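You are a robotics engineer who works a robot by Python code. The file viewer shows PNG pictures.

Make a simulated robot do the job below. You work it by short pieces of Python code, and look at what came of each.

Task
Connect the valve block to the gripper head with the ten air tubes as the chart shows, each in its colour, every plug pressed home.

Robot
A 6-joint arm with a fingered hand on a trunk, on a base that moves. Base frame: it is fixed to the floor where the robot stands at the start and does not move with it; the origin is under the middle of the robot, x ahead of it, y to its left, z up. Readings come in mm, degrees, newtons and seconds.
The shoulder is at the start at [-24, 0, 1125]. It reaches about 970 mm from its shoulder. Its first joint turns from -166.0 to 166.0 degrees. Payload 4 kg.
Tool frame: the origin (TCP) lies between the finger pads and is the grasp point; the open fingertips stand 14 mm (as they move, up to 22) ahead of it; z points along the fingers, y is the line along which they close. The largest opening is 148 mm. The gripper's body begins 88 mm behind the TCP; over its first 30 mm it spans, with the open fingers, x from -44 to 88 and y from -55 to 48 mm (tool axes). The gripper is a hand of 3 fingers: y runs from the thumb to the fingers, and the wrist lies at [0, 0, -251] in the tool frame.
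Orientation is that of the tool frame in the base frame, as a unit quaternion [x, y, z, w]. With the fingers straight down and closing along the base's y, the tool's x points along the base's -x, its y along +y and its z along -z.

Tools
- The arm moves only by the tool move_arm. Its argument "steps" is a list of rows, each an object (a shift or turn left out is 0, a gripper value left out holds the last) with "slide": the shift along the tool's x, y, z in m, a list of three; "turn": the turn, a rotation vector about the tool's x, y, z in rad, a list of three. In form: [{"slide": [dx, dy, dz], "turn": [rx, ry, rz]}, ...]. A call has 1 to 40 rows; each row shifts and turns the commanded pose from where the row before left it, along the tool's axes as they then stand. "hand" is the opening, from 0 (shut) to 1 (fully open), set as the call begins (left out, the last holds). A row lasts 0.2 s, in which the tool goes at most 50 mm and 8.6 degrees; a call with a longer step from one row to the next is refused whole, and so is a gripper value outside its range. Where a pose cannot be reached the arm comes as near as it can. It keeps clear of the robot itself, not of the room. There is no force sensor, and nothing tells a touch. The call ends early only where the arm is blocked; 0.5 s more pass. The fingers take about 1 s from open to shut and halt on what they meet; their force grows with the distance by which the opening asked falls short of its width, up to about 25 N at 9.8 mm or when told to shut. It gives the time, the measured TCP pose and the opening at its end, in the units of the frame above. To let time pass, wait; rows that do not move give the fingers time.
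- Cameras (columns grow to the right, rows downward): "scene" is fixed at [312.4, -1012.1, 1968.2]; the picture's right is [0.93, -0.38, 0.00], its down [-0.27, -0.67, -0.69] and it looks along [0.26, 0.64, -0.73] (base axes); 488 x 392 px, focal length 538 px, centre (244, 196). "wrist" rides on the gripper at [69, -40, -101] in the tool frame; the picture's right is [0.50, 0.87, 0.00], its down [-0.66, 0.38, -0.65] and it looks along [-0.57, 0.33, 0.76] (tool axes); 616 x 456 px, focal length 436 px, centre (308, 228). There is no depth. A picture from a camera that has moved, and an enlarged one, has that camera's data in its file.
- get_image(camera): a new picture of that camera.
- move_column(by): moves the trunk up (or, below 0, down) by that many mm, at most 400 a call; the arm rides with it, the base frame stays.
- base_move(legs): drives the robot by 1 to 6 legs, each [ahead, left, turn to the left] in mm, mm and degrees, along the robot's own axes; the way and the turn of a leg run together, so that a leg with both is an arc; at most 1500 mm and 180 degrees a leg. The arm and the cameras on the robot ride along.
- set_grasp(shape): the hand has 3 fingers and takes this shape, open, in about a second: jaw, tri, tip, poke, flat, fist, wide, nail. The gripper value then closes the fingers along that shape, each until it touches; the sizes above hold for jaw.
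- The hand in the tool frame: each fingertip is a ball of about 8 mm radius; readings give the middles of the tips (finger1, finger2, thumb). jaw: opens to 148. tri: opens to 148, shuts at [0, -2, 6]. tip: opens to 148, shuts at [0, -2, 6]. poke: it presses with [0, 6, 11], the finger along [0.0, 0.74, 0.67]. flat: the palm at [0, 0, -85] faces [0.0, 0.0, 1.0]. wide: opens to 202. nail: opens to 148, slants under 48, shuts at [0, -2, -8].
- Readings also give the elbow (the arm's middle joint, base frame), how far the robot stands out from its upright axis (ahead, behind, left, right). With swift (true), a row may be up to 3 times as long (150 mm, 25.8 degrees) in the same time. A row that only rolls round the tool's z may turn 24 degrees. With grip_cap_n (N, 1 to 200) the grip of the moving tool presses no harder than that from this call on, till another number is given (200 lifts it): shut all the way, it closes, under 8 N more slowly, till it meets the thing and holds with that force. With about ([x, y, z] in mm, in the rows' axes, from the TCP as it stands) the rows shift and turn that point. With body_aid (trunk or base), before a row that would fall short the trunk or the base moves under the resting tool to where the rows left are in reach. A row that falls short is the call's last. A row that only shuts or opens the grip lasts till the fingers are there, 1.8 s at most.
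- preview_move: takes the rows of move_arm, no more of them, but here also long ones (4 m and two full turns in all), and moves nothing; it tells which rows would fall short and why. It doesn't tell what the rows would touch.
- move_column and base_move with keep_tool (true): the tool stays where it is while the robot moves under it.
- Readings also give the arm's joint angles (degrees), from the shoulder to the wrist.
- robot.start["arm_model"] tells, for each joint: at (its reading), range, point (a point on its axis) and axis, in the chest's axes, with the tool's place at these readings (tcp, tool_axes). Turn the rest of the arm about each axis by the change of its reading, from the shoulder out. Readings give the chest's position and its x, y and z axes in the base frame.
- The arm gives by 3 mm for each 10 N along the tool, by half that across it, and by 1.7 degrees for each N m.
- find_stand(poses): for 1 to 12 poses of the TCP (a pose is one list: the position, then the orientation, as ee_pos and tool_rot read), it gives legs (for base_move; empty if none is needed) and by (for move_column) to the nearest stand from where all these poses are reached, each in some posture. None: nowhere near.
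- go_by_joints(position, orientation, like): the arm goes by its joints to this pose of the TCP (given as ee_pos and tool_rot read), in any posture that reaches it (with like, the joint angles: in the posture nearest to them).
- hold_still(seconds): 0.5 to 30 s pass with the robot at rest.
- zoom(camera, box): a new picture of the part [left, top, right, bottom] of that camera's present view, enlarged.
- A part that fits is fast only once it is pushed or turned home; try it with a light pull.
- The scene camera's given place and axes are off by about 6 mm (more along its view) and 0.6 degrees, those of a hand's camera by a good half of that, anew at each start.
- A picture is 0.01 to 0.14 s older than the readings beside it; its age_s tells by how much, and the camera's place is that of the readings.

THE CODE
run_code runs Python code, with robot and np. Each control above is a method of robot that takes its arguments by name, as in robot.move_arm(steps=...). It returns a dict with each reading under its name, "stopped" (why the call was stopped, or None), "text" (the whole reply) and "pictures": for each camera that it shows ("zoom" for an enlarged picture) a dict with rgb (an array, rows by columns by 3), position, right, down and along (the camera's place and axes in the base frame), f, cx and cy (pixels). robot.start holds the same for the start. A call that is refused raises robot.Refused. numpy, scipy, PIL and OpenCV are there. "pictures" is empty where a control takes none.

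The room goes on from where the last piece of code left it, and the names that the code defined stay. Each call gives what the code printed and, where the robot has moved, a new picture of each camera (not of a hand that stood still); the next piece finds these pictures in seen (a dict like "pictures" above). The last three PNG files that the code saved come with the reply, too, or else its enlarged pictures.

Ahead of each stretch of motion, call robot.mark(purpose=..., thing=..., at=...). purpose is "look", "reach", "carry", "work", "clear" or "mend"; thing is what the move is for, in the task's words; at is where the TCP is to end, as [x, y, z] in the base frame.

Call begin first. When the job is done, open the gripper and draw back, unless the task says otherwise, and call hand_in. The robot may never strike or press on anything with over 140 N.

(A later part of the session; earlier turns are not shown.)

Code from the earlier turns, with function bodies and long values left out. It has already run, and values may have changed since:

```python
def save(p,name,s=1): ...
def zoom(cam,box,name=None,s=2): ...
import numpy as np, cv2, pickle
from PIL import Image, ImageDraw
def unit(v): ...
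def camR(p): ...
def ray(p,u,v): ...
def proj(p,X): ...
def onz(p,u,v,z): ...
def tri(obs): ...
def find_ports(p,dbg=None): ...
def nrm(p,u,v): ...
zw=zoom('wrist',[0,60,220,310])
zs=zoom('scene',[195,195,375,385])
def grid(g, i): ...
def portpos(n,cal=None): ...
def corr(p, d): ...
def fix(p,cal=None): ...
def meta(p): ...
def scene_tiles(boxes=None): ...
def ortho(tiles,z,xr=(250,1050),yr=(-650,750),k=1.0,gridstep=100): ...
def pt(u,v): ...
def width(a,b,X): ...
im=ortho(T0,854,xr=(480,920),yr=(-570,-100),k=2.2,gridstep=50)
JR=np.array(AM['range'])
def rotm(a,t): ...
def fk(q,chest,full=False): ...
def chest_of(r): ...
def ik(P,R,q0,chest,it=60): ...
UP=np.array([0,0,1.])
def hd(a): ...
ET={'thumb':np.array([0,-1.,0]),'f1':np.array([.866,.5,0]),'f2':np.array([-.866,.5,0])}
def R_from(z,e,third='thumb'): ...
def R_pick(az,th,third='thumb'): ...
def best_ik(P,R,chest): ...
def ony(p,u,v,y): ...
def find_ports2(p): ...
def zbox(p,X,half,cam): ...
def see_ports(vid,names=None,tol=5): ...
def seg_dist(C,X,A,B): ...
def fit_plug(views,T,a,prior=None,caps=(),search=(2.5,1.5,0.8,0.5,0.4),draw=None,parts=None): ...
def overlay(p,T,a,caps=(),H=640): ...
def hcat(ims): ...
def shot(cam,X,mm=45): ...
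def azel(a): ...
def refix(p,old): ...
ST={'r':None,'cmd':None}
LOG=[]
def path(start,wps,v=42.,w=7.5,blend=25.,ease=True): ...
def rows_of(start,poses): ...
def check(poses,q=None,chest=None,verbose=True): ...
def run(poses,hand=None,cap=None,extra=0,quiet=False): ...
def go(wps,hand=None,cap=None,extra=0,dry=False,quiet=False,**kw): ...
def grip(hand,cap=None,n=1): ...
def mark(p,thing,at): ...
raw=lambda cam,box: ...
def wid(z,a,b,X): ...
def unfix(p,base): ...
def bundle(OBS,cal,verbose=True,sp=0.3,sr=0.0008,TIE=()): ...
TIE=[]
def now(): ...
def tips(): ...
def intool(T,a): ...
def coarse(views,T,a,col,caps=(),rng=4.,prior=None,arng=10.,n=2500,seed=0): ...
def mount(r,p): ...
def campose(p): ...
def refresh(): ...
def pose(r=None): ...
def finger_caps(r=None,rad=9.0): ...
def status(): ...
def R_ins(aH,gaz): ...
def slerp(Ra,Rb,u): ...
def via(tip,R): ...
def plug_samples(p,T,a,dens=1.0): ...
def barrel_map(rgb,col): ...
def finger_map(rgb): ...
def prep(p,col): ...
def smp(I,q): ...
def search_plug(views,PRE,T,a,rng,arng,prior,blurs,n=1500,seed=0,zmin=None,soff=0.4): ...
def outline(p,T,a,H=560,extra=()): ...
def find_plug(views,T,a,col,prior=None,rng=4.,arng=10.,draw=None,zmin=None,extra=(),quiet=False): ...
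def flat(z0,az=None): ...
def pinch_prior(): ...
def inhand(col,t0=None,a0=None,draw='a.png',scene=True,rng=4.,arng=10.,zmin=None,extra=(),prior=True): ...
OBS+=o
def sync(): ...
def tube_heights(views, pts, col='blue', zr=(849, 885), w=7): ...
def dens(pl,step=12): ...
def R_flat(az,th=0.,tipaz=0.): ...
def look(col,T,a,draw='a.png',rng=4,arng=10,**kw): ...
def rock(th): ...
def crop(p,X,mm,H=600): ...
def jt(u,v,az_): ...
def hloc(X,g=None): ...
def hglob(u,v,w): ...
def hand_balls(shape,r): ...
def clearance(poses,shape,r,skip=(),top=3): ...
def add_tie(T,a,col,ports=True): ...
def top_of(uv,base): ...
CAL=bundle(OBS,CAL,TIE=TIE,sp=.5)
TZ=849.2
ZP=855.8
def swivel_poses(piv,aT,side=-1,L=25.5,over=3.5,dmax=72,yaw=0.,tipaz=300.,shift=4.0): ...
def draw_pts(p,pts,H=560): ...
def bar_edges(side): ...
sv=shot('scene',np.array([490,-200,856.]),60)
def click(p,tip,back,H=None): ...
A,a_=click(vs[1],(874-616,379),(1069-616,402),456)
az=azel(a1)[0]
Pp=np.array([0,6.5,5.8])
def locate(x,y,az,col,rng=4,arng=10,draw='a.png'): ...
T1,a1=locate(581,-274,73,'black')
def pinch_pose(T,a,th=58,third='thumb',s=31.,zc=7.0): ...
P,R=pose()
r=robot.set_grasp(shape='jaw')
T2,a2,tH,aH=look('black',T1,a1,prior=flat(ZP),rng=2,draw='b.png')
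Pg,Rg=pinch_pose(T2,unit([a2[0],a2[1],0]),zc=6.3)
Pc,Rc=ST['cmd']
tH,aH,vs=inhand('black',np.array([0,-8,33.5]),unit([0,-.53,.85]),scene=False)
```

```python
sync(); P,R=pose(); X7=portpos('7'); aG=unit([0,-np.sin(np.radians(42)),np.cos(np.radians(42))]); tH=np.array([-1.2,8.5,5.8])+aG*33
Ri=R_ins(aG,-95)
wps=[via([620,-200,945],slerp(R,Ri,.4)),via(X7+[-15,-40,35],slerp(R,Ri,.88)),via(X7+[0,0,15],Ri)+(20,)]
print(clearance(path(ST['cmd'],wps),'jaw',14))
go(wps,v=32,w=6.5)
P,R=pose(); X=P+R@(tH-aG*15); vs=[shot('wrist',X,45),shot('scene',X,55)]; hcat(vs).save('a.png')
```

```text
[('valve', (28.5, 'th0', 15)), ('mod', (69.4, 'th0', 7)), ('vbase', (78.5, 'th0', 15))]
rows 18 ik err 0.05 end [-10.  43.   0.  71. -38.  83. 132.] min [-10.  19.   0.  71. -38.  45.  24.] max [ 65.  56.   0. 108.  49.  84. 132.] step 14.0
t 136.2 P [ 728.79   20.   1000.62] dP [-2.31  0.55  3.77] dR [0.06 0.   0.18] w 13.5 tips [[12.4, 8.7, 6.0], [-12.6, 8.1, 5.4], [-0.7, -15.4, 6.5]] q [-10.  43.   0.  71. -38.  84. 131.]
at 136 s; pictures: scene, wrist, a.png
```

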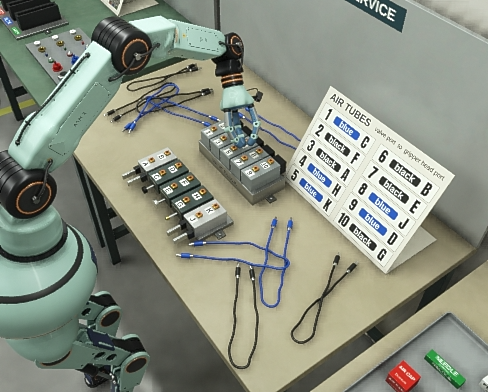

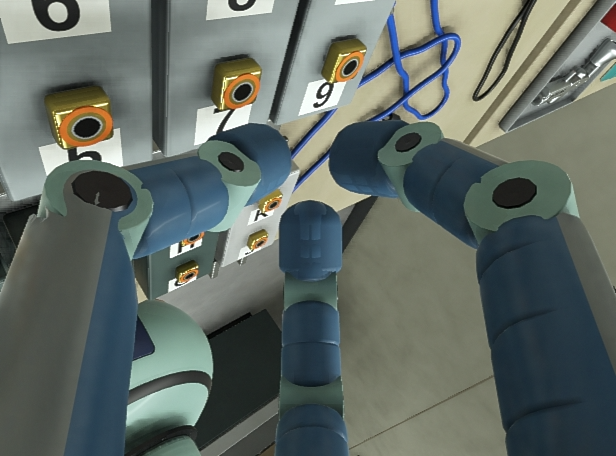

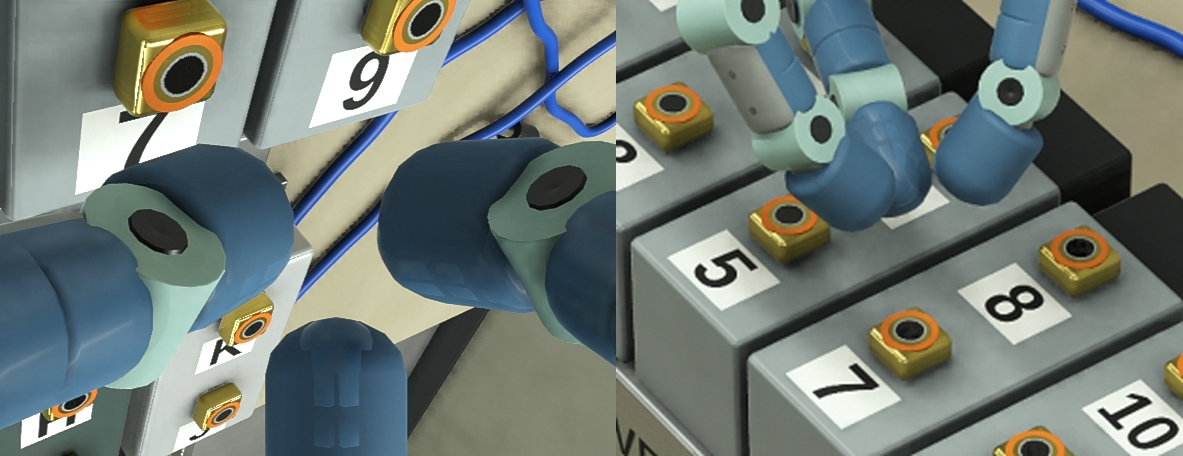

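```python
import inspect
import os
print(LOG[-1].keys()); print(LOG[-1]['text'])
for l in LOG:
    f=np.array(l['fingertips']); print(round(l['time'],1), np.round(l['ee_pos'][2]-TZ,1), l['grip_width'], np.hypot(f[:,0],f[:,1]).round(1), f[:,2].round(1))
```

```text
dict_keys(['stopped', 'text', 'time', 'ee_pos', 'tool_rot', 'grip_width', 'shape', 'fingertips', 'joint angles', 'elbow', "joints allow a turn about the tool's z of", 'trunk travel left (down, up)', 'robot x, y, heading', 'stands out', 'chest position', 'chest axes'])
time: 136.2
ee_pos: [730.9, 21.9, 1000.8]
tool_rot: [0.933, -0.039, -0.015, 0.357]
grip_width: 13.5
shape: jaw
fingertips: [[12.4, 8.7, 6.0], [-12.6, 8.1, 5.4], [-0.7, -15.4, 6.5]]
joint angles: [-10.2, 43.1, 0.0, 70.6, -37.5, 83.8, 131.3]
elbow: [456.5, 56.7, 1333.1]
joints allow a turn about the tool's z of: [40.0, -300.0]
trunk travel left (down, up): [-275.0, 42.0]
robot x, y, heading: [189.5, -56.4, 13.3]
stands out: [668.0, 278.0, 350.0, 260.0]
chest position: [140.6, -69.4, 1130.2]
chest axes: [[0.964, 0.2304, -0.1323], [-0.2325, 0.9726, -0.0001], [0.1287, 0.0309, 0.9912]]
6.0 62.7 33.0 [24.2 24.4 24.9] [6.1 6.3 5.3]
7.5 18.9 33.6 [23.2 24.7 24.9] [5.2 4.8 5.3]
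9.0 18.1 19.1 [11.3 10.9  3.8] [ 2.5  2.  -2.3]
10.8 20.7 28.0 [20.4 20.4 22.1] [4.8 5.6 5.2]
11.5 18.3 28.2 [19.9 21.5 22.1] [5.3 5.1 5.2]
12.7 16.2 12.7 [14.1 13.2 12.6] [3.9 4.  6. ]
14.2 46.4 7.7 [11.7 11.4  6.9] [4.4 5.4 4. ]
23.1 25.0 7.6 [10.9  9.9  6.9] [4.7 5.4 4. ]
24.9 24.1 28.5 [21.6 22.9 22.9] [5.2 5.8 6.3]
25.7 18.1 25.6 [16.  16.2 18.2] [3.8 4.3 3.3]
27.4 17.5 5.0 [14.  12.6  6.2] [6.6 5.8 5.2]
28.7 39.0 4.6 [14.  12.6  6.2] [6.6 5.8 5.2]
29.6 38.9 0.0 [10.8  9.7  4.9] [6.4 6.1 5.7]
30.7 24.8 26.9 [22.5 22.1 22.9] [5.7 5.8 5.7]
32.0 18.3 26.8 [20.5 20.2 22.9] [4.  5.9 5.7]
34.1 16.5 5.0 [14.1 11.3  7.2] [6.  5.6 4.9]
35.5 40.4 4.1 [14.1 12.   7.2] [6.  6.7 4.9]
39.9 110.3 0.0 [8.1 7.9 6.4] [5.9 6.6 6.7]
42.9 101.3 0.0 [8.1 7.9 6.4] [5.9 6.6 6.7]
45.6 46.9 49.4 [26.8 27.8 36.4] [-8.4 -7.  -1.4]
47.6 11.5 28.1 [21.4 22.1 22.5] [-8.9 -7.2 -7.6]
50.2 11.4 5.2 [16.2 12.1  6.9] [ -7.4  -7.  -10.2]
51.5 11.0 27.0 [20.2 22.3 22.1] [-10.3  -8.2  -7.6]
53.7 95.6 28.1 [21.5 22.3 22.1] [-7.4 -8.2 -7.6]
56.2 33.7 58.7 [31.3 30.6 43.5] [5.8 5.9 5.5]
58.1 17.4 27.9 [18.9 19.2 22.2] [4.7 5.8 6.6]
59.3 16.0 12.4 [13.3 13.4  8.7] [4.9 4.9 4.4]
60.6 42.9 11.5 [13.3 12.6  7.7] [4.9 4.8 4.2]
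64.9 93.2 8.1 [11.2 11.6 12.1] [6.7 5.8 6.3]
67.4 32.5 29.9 [22.8 22.7 22.6] [5.5 5.7 6.1]
68.5 17.6 29.9 [22.8 22.7 22.6] [5.5 5.7 6.1]
69.6 18.1 13.0 [19.  12.7 15. ] [5.6 6.4 6.3]
72.4 22.5 12.1 [12.9  8.5  7.8] [4.  4.2 4.2]
81.4 49.1 30.1 [22.9 22.  23.2] [6.3 6.7 6. ]
85.0 49.1 29.9 [23.  22.  23.4] [-8.  -8.1 -8.4]
86.4 17.1 29.3 [23.  22.1 23.4] [-8.  -8.2 -8.4]
87.6 0.2 29.9 [21.8 22.1 23.4] [-8.3 -8.2 -8.4]
88.3 0.1 19.4 [16.9 17.  16.9] [-7.7 -8.  -8. ]
90.2 42.4 16.6 [14.1 14.7 16.9] [-8.7 -8.7 -8. ]
93.3 15.6 16.9 [14.7 14.7 16.7] [-8.4 -8.7 -9.4]
94.1 8.2 16.5 [12.6 15.  17. ] [-8.9 -8.5 -7.6]
96.6 5.7 32.0 [20.1 27.3 24.5] [-10.   -6.9  -8.2]
99.0 23.5 34.7 [24.8 22.1 22.5] [-10.6  -9.9  -8.4]
100.6 10.9 32.8 [21.7 24.7 24.1] [-10.6  -7.8  -8.1]
101.8 8.5 54.6 [37.9 33.8 34.5] [-5.3 -5.  -4.7]
103.2 28.5 53.9 [34.3 33.9 34.7] [-4.7 -4.6 -4.5]
104.7 13.6 37.6 [26.2 26.5 26.8] [-8.6 -7.9 -8.3]
106.0 0.4 38.8 [27.1 26.7 26. ] [-9.6 -9.2 -9.1]
106.7 0.4 28.6 [21.2 20.8 22.7] [-7.2 -8.4 -8.3]
108.4 8.1 16.8 [16.  12.7 15.9] [-8.2 -9.6 -9.3]
111.2 11.0 14.6 [16.  10.8 14.6] [ -8.2 -10.1  -8.9]
123.1 42.2 0.0 [7.9 7.4 7.2] [-6.7 -7.2 -8.1]
125.2 126.3 148.0 [82.  81.7 81.8] [5.6 5.9 5.4]
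128.8 32.8 27.4 [20.6 21.1 22.2] [6.  6.2 5.6]
130.1 19.9 27.7 [20.1 21.5 22.9] [4.6 4.7 6.1]
131.0 16.7 18.1 [13.3 15.6 13.4] [4.3 3.6 4.3]
132.3 38.8 18.1 [13.3 16.  13.4] [4.3 3.8 4.3]
136.2 151.6 13.5 [15.1 15.  15.4] [6.  5.4 6.5]
at 136 s; pictures: none, as the robot has not moved
```

```python
w=robot.get_image(camera='wrist')['pictures']['wrist']
Image.fromarray(w['rgb']).resize((1232,912),Image.LANCZOS).save('a.png')
P,R=pose()
z=shot('wrist',P+R@[0,0,0],35); Image.fromarray(z['rgb']).resize((1232,912),Image.LANCZOS).save('b.png')
tiles=scene_tiles(); ortho(tiles,ZP,(300,1000),(-650,100),1.5).save('c.png')
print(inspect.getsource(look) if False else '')
```

```text
at 136 s; pictures: a.png, b.png, c.png
```

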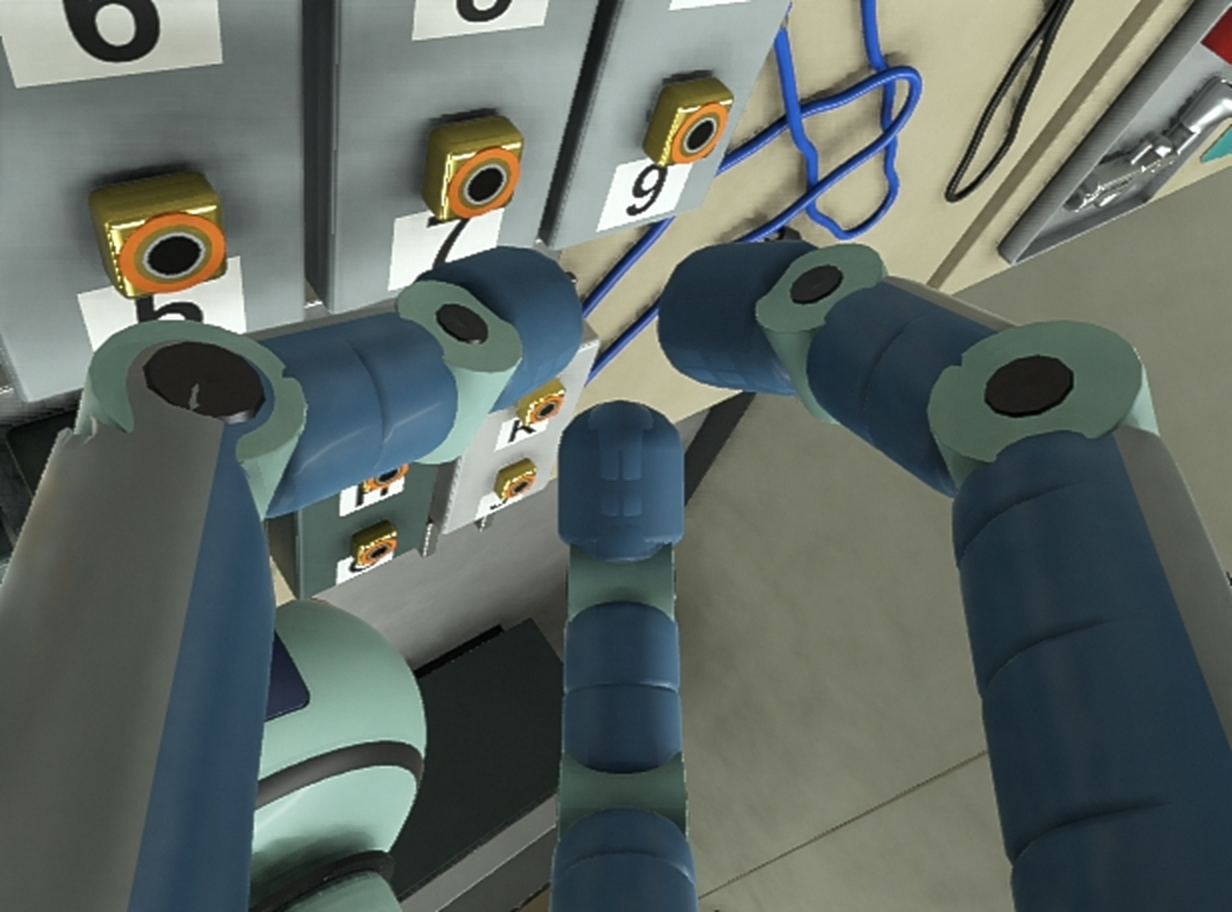

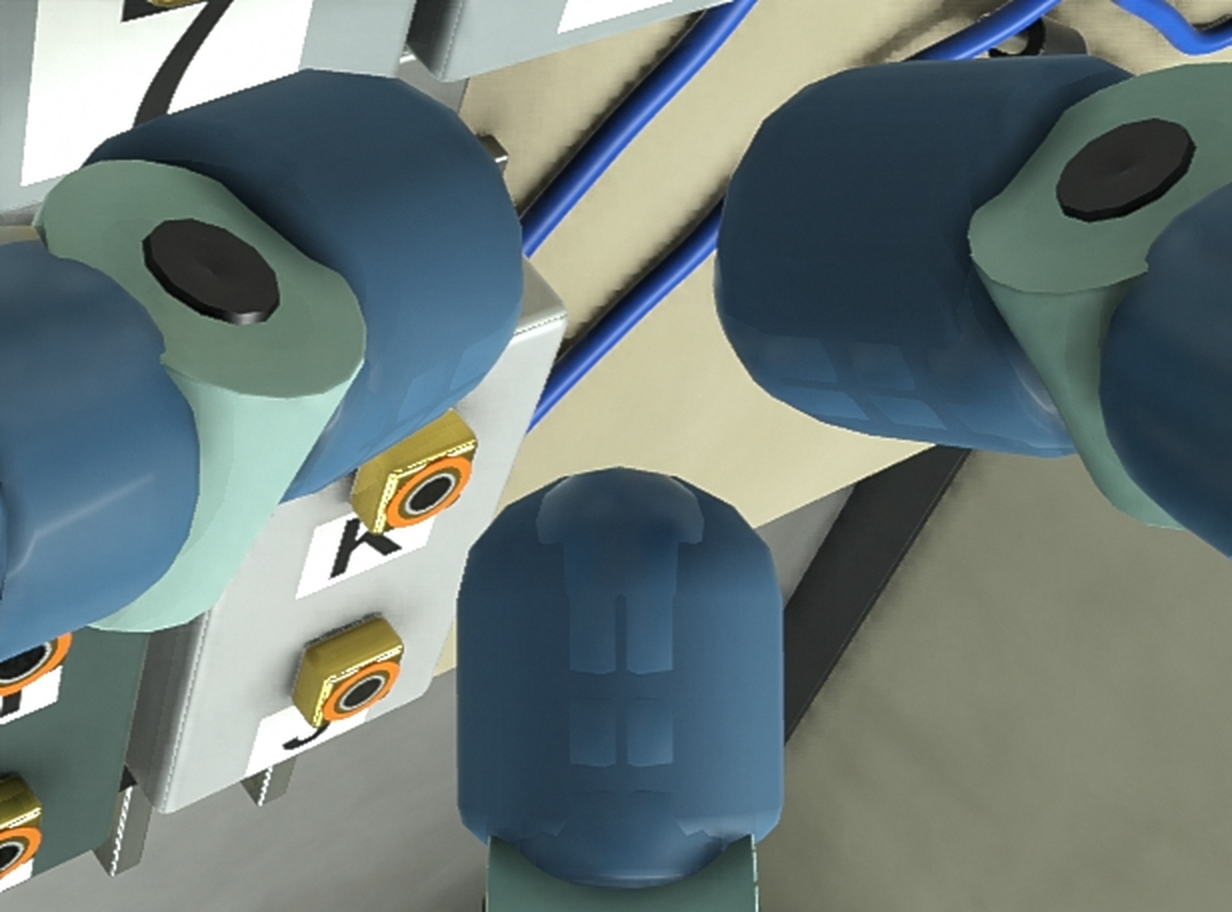

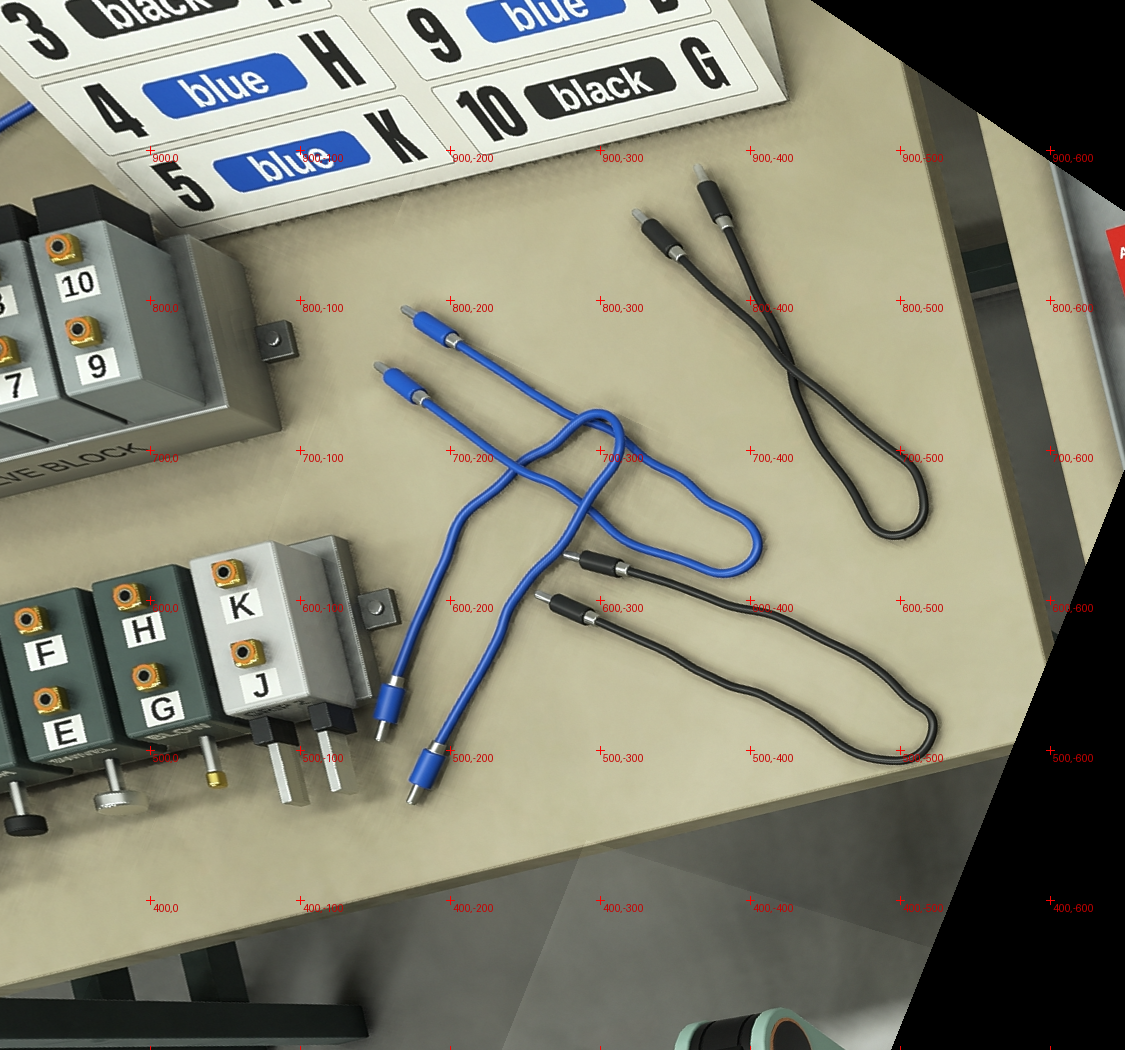

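```python
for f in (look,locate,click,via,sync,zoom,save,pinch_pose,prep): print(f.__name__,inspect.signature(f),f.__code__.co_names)
o=see_ports('w05'); print([x[1] for x in o], sorted({x[0] for x in OBS}))
OBS+=o; CAL=bundle(OBS,CAL,TIE=TIE,sp=.5)
print(locate(862,-322,47,'black'))
```

```text
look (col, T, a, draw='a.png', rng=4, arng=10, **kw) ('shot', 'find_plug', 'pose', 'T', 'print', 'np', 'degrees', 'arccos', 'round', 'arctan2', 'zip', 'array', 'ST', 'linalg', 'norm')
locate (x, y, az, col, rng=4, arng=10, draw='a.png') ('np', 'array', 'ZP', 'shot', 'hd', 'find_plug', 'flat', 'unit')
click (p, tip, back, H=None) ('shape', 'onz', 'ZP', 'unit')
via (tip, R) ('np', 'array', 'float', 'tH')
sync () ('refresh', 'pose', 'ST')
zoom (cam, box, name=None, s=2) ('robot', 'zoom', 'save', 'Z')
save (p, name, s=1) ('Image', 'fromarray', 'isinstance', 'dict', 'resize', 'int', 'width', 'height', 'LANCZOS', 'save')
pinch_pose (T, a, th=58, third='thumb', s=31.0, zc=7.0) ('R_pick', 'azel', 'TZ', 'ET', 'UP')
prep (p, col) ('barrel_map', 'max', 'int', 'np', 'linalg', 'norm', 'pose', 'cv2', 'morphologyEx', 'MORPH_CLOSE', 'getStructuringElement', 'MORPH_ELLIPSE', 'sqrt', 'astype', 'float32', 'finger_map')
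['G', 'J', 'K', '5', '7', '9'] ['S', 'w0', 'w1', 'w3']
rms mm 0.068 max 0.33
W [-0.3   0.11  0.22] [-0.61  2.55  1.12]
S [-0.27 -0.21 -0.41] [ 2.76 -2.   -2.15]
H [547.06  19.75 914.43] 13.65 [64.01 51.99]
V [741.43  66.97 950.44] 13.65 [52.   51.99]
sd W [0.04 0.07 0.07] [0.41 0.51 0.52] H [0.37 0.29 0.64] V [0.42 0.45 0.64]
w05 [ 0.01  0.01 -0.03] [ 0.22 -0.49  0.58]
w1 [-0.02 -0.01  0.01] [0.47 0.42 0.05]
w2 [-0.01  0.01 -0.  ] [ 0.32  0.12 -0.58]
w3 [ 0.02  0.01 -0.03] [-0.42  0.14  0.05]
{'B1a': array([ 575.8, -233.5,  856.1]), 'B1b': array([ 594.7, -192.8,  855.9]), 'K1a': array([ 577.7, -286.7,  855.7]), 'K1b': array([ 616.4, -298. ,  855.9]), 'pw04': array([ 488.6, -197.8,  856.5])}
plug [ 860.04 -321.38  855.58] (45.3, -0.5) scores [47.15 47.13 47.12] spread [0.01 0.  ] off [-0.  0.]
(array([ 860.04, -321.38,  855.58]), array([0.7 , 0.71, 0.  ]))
at 136 s; pictures: a.png
```

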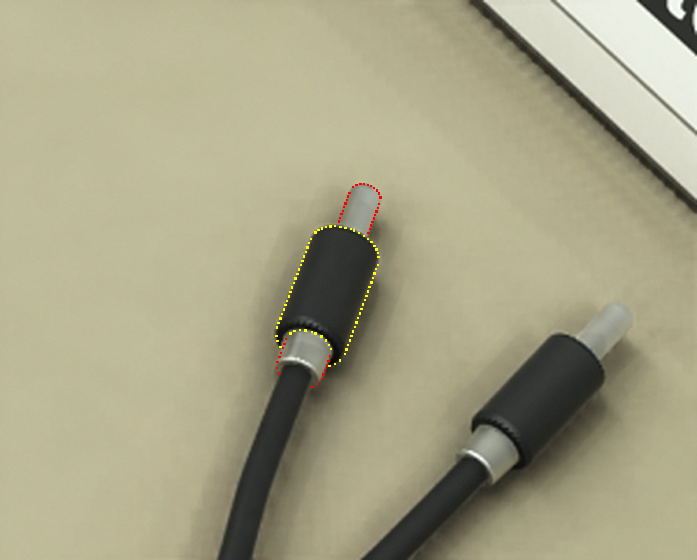

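```python
src='''
def lever_pose(T,a,third='thumb',r=22.5,x=1.5,zt=12.8,zp=7.3,lat=0.):
    az=azel(a)[0]; th=np.degrees(np.arcsin((zt-zp)/(1.5*r))); R=R_pick(az,th,third)
    X=np.array([T[0],T[1],TZ+zt])-hd(az)*x+hd(az+90)*lat
    return X-R@(unit(ET[third])*r+[0,0,6.]),R
def H(op): return float(np.clip(op/148.,0,1))
def Hr(r): return H(2*(r-8))
def rel(T,a):
    az=azel(a)[0]; out=[]
    for nm,X in zip(('f1','f2','th'),tips()):
        d=X-T; s_=-d@a; n=unit(UP-a*a[2]); out.append(f"{nm}: s {s_:.1f} lat {d@hd(az+90):.1f} up {d@n:.1f} z {X[2]-TZ:.1f}")
    f=np.array(ST['r']['fingertips']); print(' | '.join(out),'r',np.hypot(f[:,0],f[:,1]).round(1),'tz',f[:,2])
'''
open('lib15.py','w').write(src); exec(src)
T,a=locate(860,-321.4,45,'black',draw=None)
ch=chest_of(ST['r'])
for th3 in ('thumb','f1','f2'):
    P,R=lever_pose(T,a,th3); q,e=best_ik(P,R,ch); print(th3,P,q.round(),round(e,2),clearance([(P,R)],'jaw',22.5))
    q,e=ik(P,R,ST['r']['joint angles'],ch); print('  near',q.round(),e)
print(JR)
```

```text
plug [ 860.03 -321.38  855.58] (45.3, -0.5) scores [46.08 46.05 46.05] spread [0.03 0.02] off [0. 0.]
thumb [ 842.67 -338.92  864.25] [ 39.  70.   0.  32.  15.  70. 105.] 0.0 [('chart', (40.1, 'cam', 0)), ('vtab', (227.4, 'th1', 0)), ('plate', (237.2, 'f22', 0))]
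  near [ 39.  70.   0.  32.  15.  70. 105.] 0.0030130771258749535
f1 [ 842.67 -338.92  864.25] [ 39.  70.   0.  32.  15.  70. -15.] 0.0 [('chart', (46.8, 'f10', 0)), ('valve', (190.9, 'cam', 0)), ('vbase', (192.9, 'cam', 0))]
  near [ 39.  70.   0.  32.  15.  70. -15.] 0.02226555888271035
f2 [ 842.67 -338.92  864.25] [  39.   70.    0.   32.   15.   70. -135.] 0.01 [('chart', (46.8, 'f20', 0)), ('vtab', (227.4, 'f21', 0)), ('plate', (237.2, 'f12', 0))]
  near [ 52. 118.   0.   2.  69. 101. 172.] 276.44869194763595
[[-164.  164.]
 [ -84.  118.]
 [   0.    0.]
 [   2.  147.]
 [-164.  164.]
 [-115.  115.]
 [-172.  172.]]
at 136 s; pictures: 477_zoom.png
```

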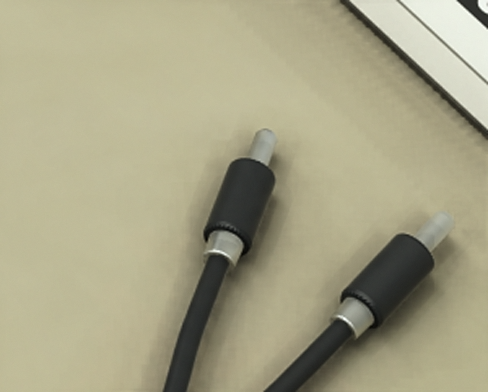

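```python
Pg,Rg=lever_pose(T,a,'thumb')
sync(); P0,R0=ST['cmd']
wps=[(np.array([780,-170,1000.]),slerp(R0,Rg,.5)),(Pg+[0,0,55],Rg),(Pg+[0,0,14],Rg,25)]
ps=go(wps,dry=True); print(clearance(ps,'jaw',22.5))
Rb=R_pick(45.3,50); print(ik(Pg+[0,0,10],Rb,[39,70,0,32,15,70,105],ch))
mark('reach','black air tube plug',Pg)
go(wps,hand=Hr(22.5),cap=200)
T,a,_,_=look('black',T,a,prior=flat(ZP))
rel(T,a)
```

```text
rows 13 ik err 0.05 end [ 39.  69.   0.  32.  14.  71. 105.] min [-10.  38.   0.  32. -38.  64. 105.] max [ 39.  69.   0.  74.  14.  84. 132.] step 11.0
every row is in reach
fingertips at the last pose, as now bent (base frame): [[849.0, -352.0, 869.0], [831.0, -333.0, 869.0], [856.0, -326.0, 873.0]]
[('valve', (27.1, 'th0', 0)), ('chart', (45.6, 'cam', 12)), ('vbase', (77.1, 'th0', 0))]
(array([50.41, 68.7 ,  0.  , 50.27, 63.58, 66.34, 65.06]), np.float64(0.001476424313176126))
rows 13 ik err 0.05 end [ 39.  69.   0.  32.  14.  71. 105.] min [-10.  38.   0.  32. -38.  64. 105.] max [ 39.  69.   0.  74.  14.  84. 132.] step 11.0
t 139.3 P [ 843.27 -338.52  874.88] dP [ 0.59  0.4  -3.38] dR [-0.03 -0.03  0.13] w 27.5 tips [[19.7, 10.1, 6.3], [-20.0, 11.3, 5.8], [-0.8, -21.8, 5.6]] q [ 39.  70.   0.  30.  14.  72. 105.]
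plug [ 859.77 -322.4   856.14] (45.1, 0.1) scores [28.17 28.11 28.08] spread [0.11 0.11] off [-0.2  -0.75]
tool: tip [  0.43 -19.71  22.24] dir [ 0.01 -0.99  0.16] phi 80.7 az -89.7
   f1 s 31.9 off [ 19.46  -1.65 -10.8 ] 22.3
   f2 s 33.4 off [-20.23  -1.93 -11.06] 23.1
   th s 0.6 off [ -1.22  -2.71 -16.54] 16.8
f1: s 31.9 lat -19.4 up 10.9 z 17.8 | f2: s 33.4 lat 20.2 up 11.2 z 18.1 | th: s 0.6 lat 1.2 up 16.8 z 23.7 r [22.1 23.  21.8] tz [6.3 5.8 5.6]
at 139 s; pictures: scene, wrist, a.png
```

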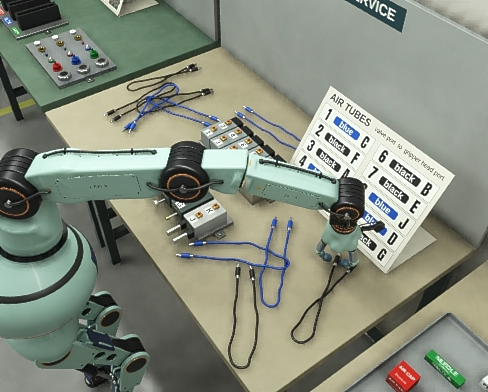

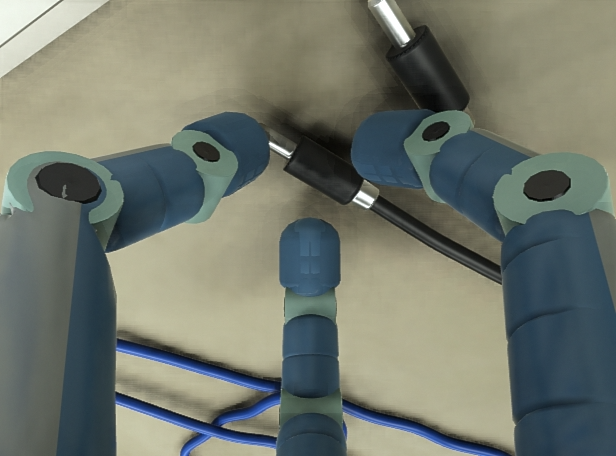

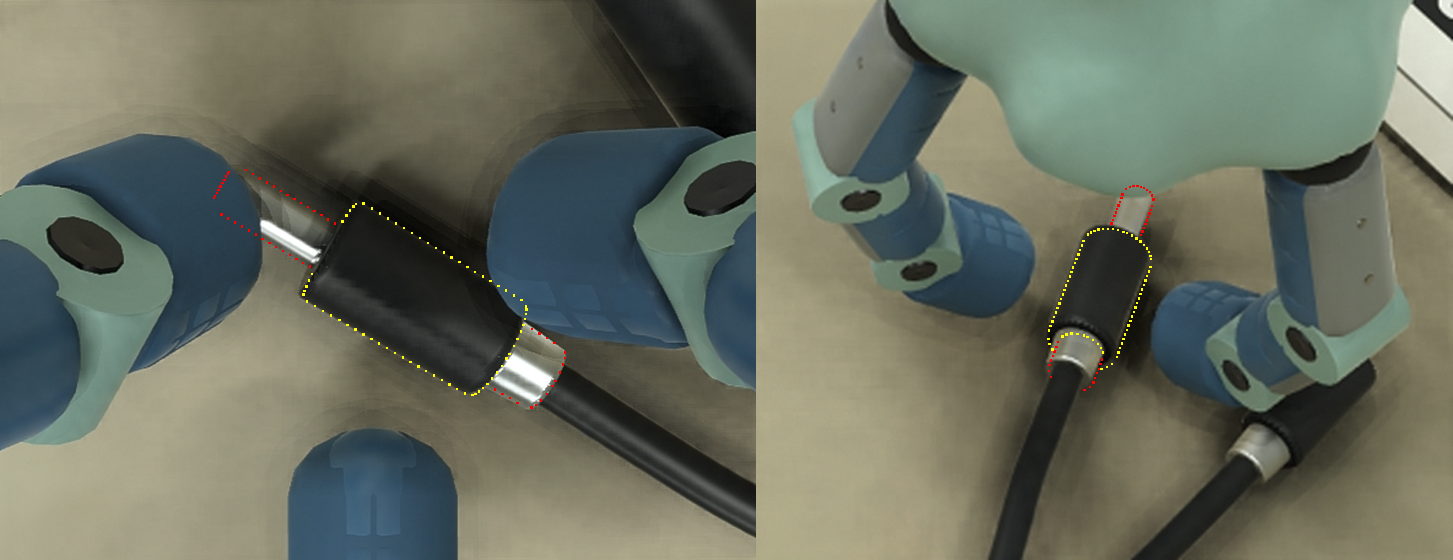

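```python
sync(); P,R=pose(); az=azel(a)[0]
Pt=P-hd(az)*1.0-hd(az+90)*0.8-UP*10.9
go([(Pt,R,8)])
T1,a1,_,_=look('black',T+[0,0,-2],unit(a-UP*.15),rng=3,arng=10)
rel(T1,a1)
```

```text
rows 2 ik err 0.02 end [ 39.  70.   0.  31.  15.  70. 105.] min [ 39.  70.   0.  30.  14.  70. 105.] max [ 39.  70.   0.  32.  15.  72. 105.] step 2.0
t 139.9 P [ 843.26 -339.68  867.33] dP [0.14 0.11 3.35] dR [-0.03 -0.03  0.09] w 27.7 tips [[19.7, 10.1, 6.3], [-20.0, 11.3, 5.8], [0.3, -23.4, 5.6]] q [ 39.  72.   0.  28.  14.  72. 105.]
plug [ 859.43 -322.3   856.51] (45.8, -5.8) scores [-2.39 -2.4  -2.44] spread [0.08 0.09] off [0.48 0.3 ]
tool: tip [ -0.66 -21.65  14.54] dir [-0.01 -0.96  0.26] phi 74.8 az -90.3
   f1 s 32.9 off [20.18 -0.    0.4 ] 20.2
   f2 s 34.0 off [-19.53   0.16   0.18] 19.5
   th s 0.7 off [ 0.95 -2.39 -8.76] 9.1
f1: s 32.9 lat -20.2 up -0.4 z 10.3 | f2: s 34.0 lat 19.5 up -0.2 z 10.5 | th: s 0.7 lat -0.9 up 9.1 z 16.4 r [22.1 23.  23.4] tz [6.3 5.8 5.6]
at 140 s; pictures: scene, wrist, a.png
```

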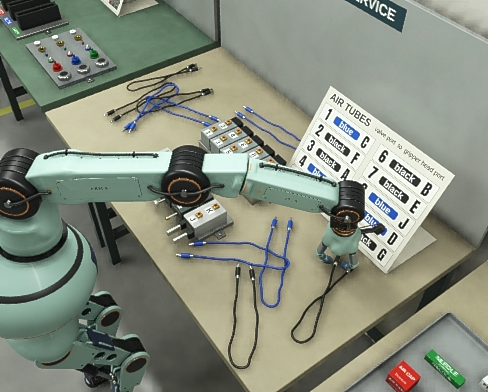

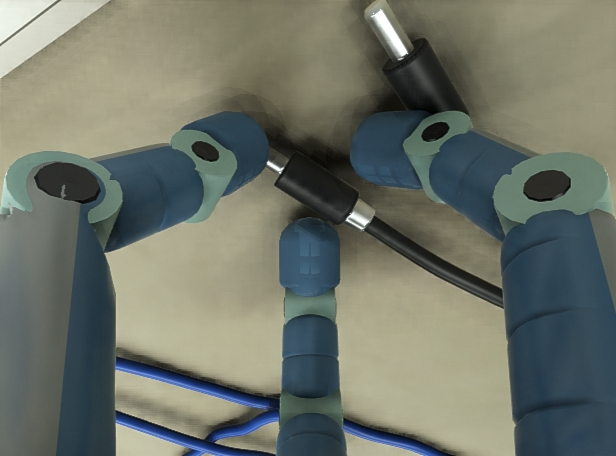

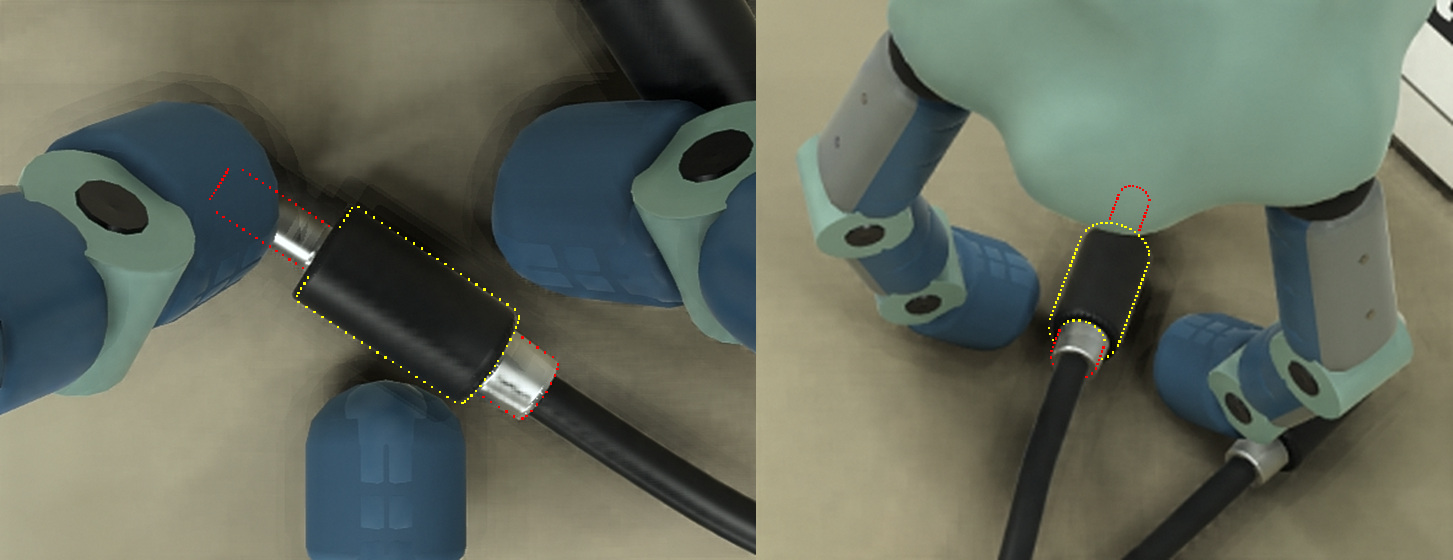

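```python
sync(); P,R=pose()
go([(P-hd(az)*0.8-UP*2.6,R,8)])
T1,a1,_,_=look('black',T1+[0,0,-2],unit(a-UP*.25),rng=3,arng=10)
rel(T1,a1)
```

```text
rows 1 ik err 0.01 end [ 39.  70.   0.  31.  15.  70. 105.] min [ 39.  70.   0.  28.  14.  70. 105.] max [ 39.  72.   0.  31.  15.  72. 105.] step 4.0
t 140.7 P [ 843.07 -340.    865.56] dP [0.37 0.25 0.83] dR [-0.07 -0.03 -0.1 ] w 30.5 tips [[18.7, 10.3, 4.5], [-19.3, 9.7, 5.2], [-0.2, -23.3, 4.6]] q [ 39.  72.   0.  28.  14.  72. 105.]
plug [ 856.72 -320.42  855.68] (49.4, -2.6) scores [-9.38 -9.4  -9.46] spread [0.06 0.11] off [-0.21 -0.49]
tool: tip [ -4.05 -21.61  13.56] dir [-0.07 -0.98  0.21] phi 78.1 az -94.1
   f1 s 34.6 off [20.34 -1.86 -1.92] 20.5
   f2 s 31.2 off [-17.43   0.84  -1.92] 17.6
   th s 0.5 off [ 3.82 -2.15 -8.86] 9.9
f1: s 34.6 lat -20.4 up 2.3 z 10.3 | f2: s 31.2 lat 17.5 up 1.7 z 9.6 | th: s 0.5 lat -3.8 up 9.1 z 15.6 r [21.3 21.6 23.3] tz [4.5 5.2 4.6]
at 142 s; pictures: scene, wrist, a.png
```

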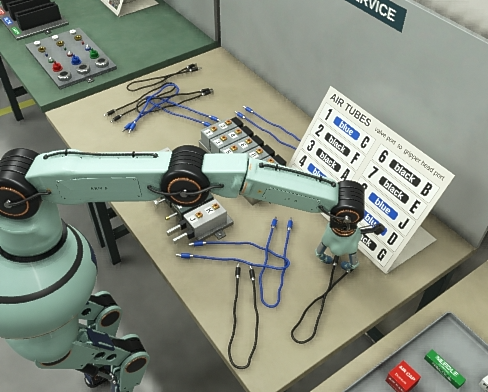

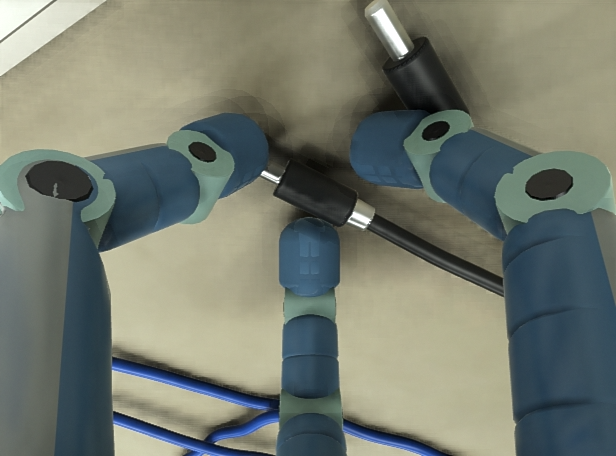

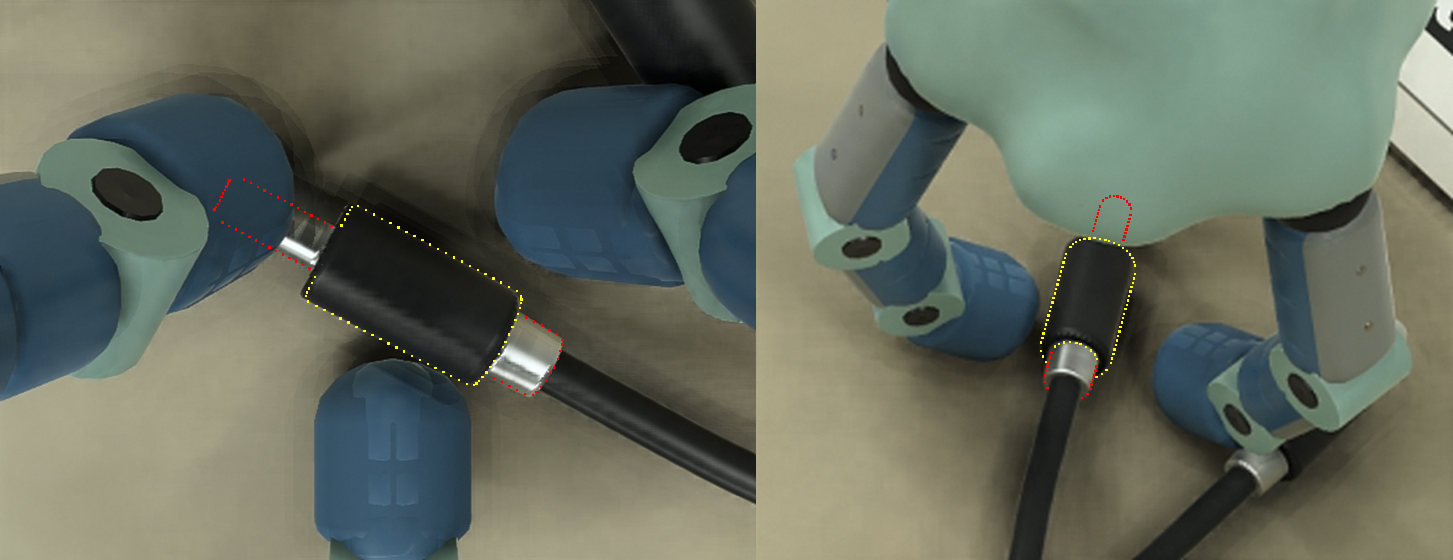

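```python
fs=sorted(os.listdir('pics'),key=lambda s:int(s.split('_')[0])); print(fs[-24:])
im=Image.open('pics/'+[f for f in fs if 'zoom' in f][-1]); print(im.info)
P,R=pose()
zw=shot('wrist',T1-a1*12,24); zs=shot('scene',T1-a1*25,45)
Image.fromarray(zw['rgb']).resize((1232,912),Image.LANCZOS).save('a.png')
Image.fromarray(zs['rgb']).resize((1220,980),Image.LANCZOS).save('b.png')
```

```text
['492_scene.png', '492_scene.json', '493_zoom.json', '493_zoom.png', '494_scene.png', '494_wrist.json', '494_wrist.png', '494_scene.json', '495_wrist.png', '495_wrist.json', '497_wrist.json', '497_wrist.png', '498_wrist.png', '498_wrist.json', '499_zoom.json', '499_zoom.png', '500_scene.json', '500_scene.png', '501_zoom.png', '501_zoom.json', '502_wrist.json', '502_wrist.png', '502_scene.json', '502_scene.png']
Traceback (most recent call last):
  File "code84", line 2, in <module>
    im=Image.open('pics/'+[f for f in fs if 'zoom' in f][-1]); print(im.info)
PIL.UnidentifiedImageError: cannot identify image file 'pics/501_zoom.json'
at 142 s; pictures: none, as the robot has not moved
```

```python
import json
def loadpic(n):
    j=json.load(open(f'pics/{n}.json')); j['rgb']=np.array(Image.open(f'pics/{n}.png').convert('RGB')); return j
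zs_=[f[:-4] for f in fs if f.endswith('zoom.png')][-8:]
for n in zs_:
    p=loadpic(n); print(n,p['rgb'].shape,np.round(p['position']),round(p['f']))
sc=[fix(loadpic(n)) for n in zs_ if abs(loadpic(n)['position'][1]+1012)<2]
def recrop(p,X,mm=35,k=10):
    c=proj(p,X); s=p['f']/np.linalg.norm(X-p['position'])/k
    M=np.array([[s,0,c[0]-.5-s*mm*k*.6],[0,s,c[1]-.5-s*mm*k]],np.float32)
    return Image.fromarray(cv2.warpAffine(p['rgb'],M,(int(mm*k*1.2),2*mm*k),flags=cv2.INTER_CUBIC|cv2.WARP_INVERSE_MAP))
ims=[recrop(p,T-a*30) for p in sc[-4:]]
o=hcat(ims); d=ImageDraw.Draw(o)
for y in range(0,700,100): d.line([0,y,o.width,y],fill=(255,0,0))
o.save('b.png')
zw=shot('wrist',T1-a1*12,24)
Image.fromarray(zw['rgb']).resize((1232,912),Image.LANCZOS).save('a.png')
```

```text
475_zoom (392, 488, 3) [  312. -1012.  1968.] 5251
477_zoom (392, 488, 3) [  312. -1012.  1968.] 5251
483_zoom (456, 616, 3) [ 909. -371.  981.] 986
485_zoom (392, 488, 3) [  312. -1012.  1968.] 5256
491_zoom (456, 616, 3) [ 909. -372.  974.] 932
493_zoom (392, 488, 3) [  312. -1012.  1968.] 5251
499_zoom (456, 616, 3) [ 909. -372.  972.] 909
501_zoom (392, 488, 3) [  312. -1012.  1968.] 5251
at 142 s; pictures: b.png, a.png
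```

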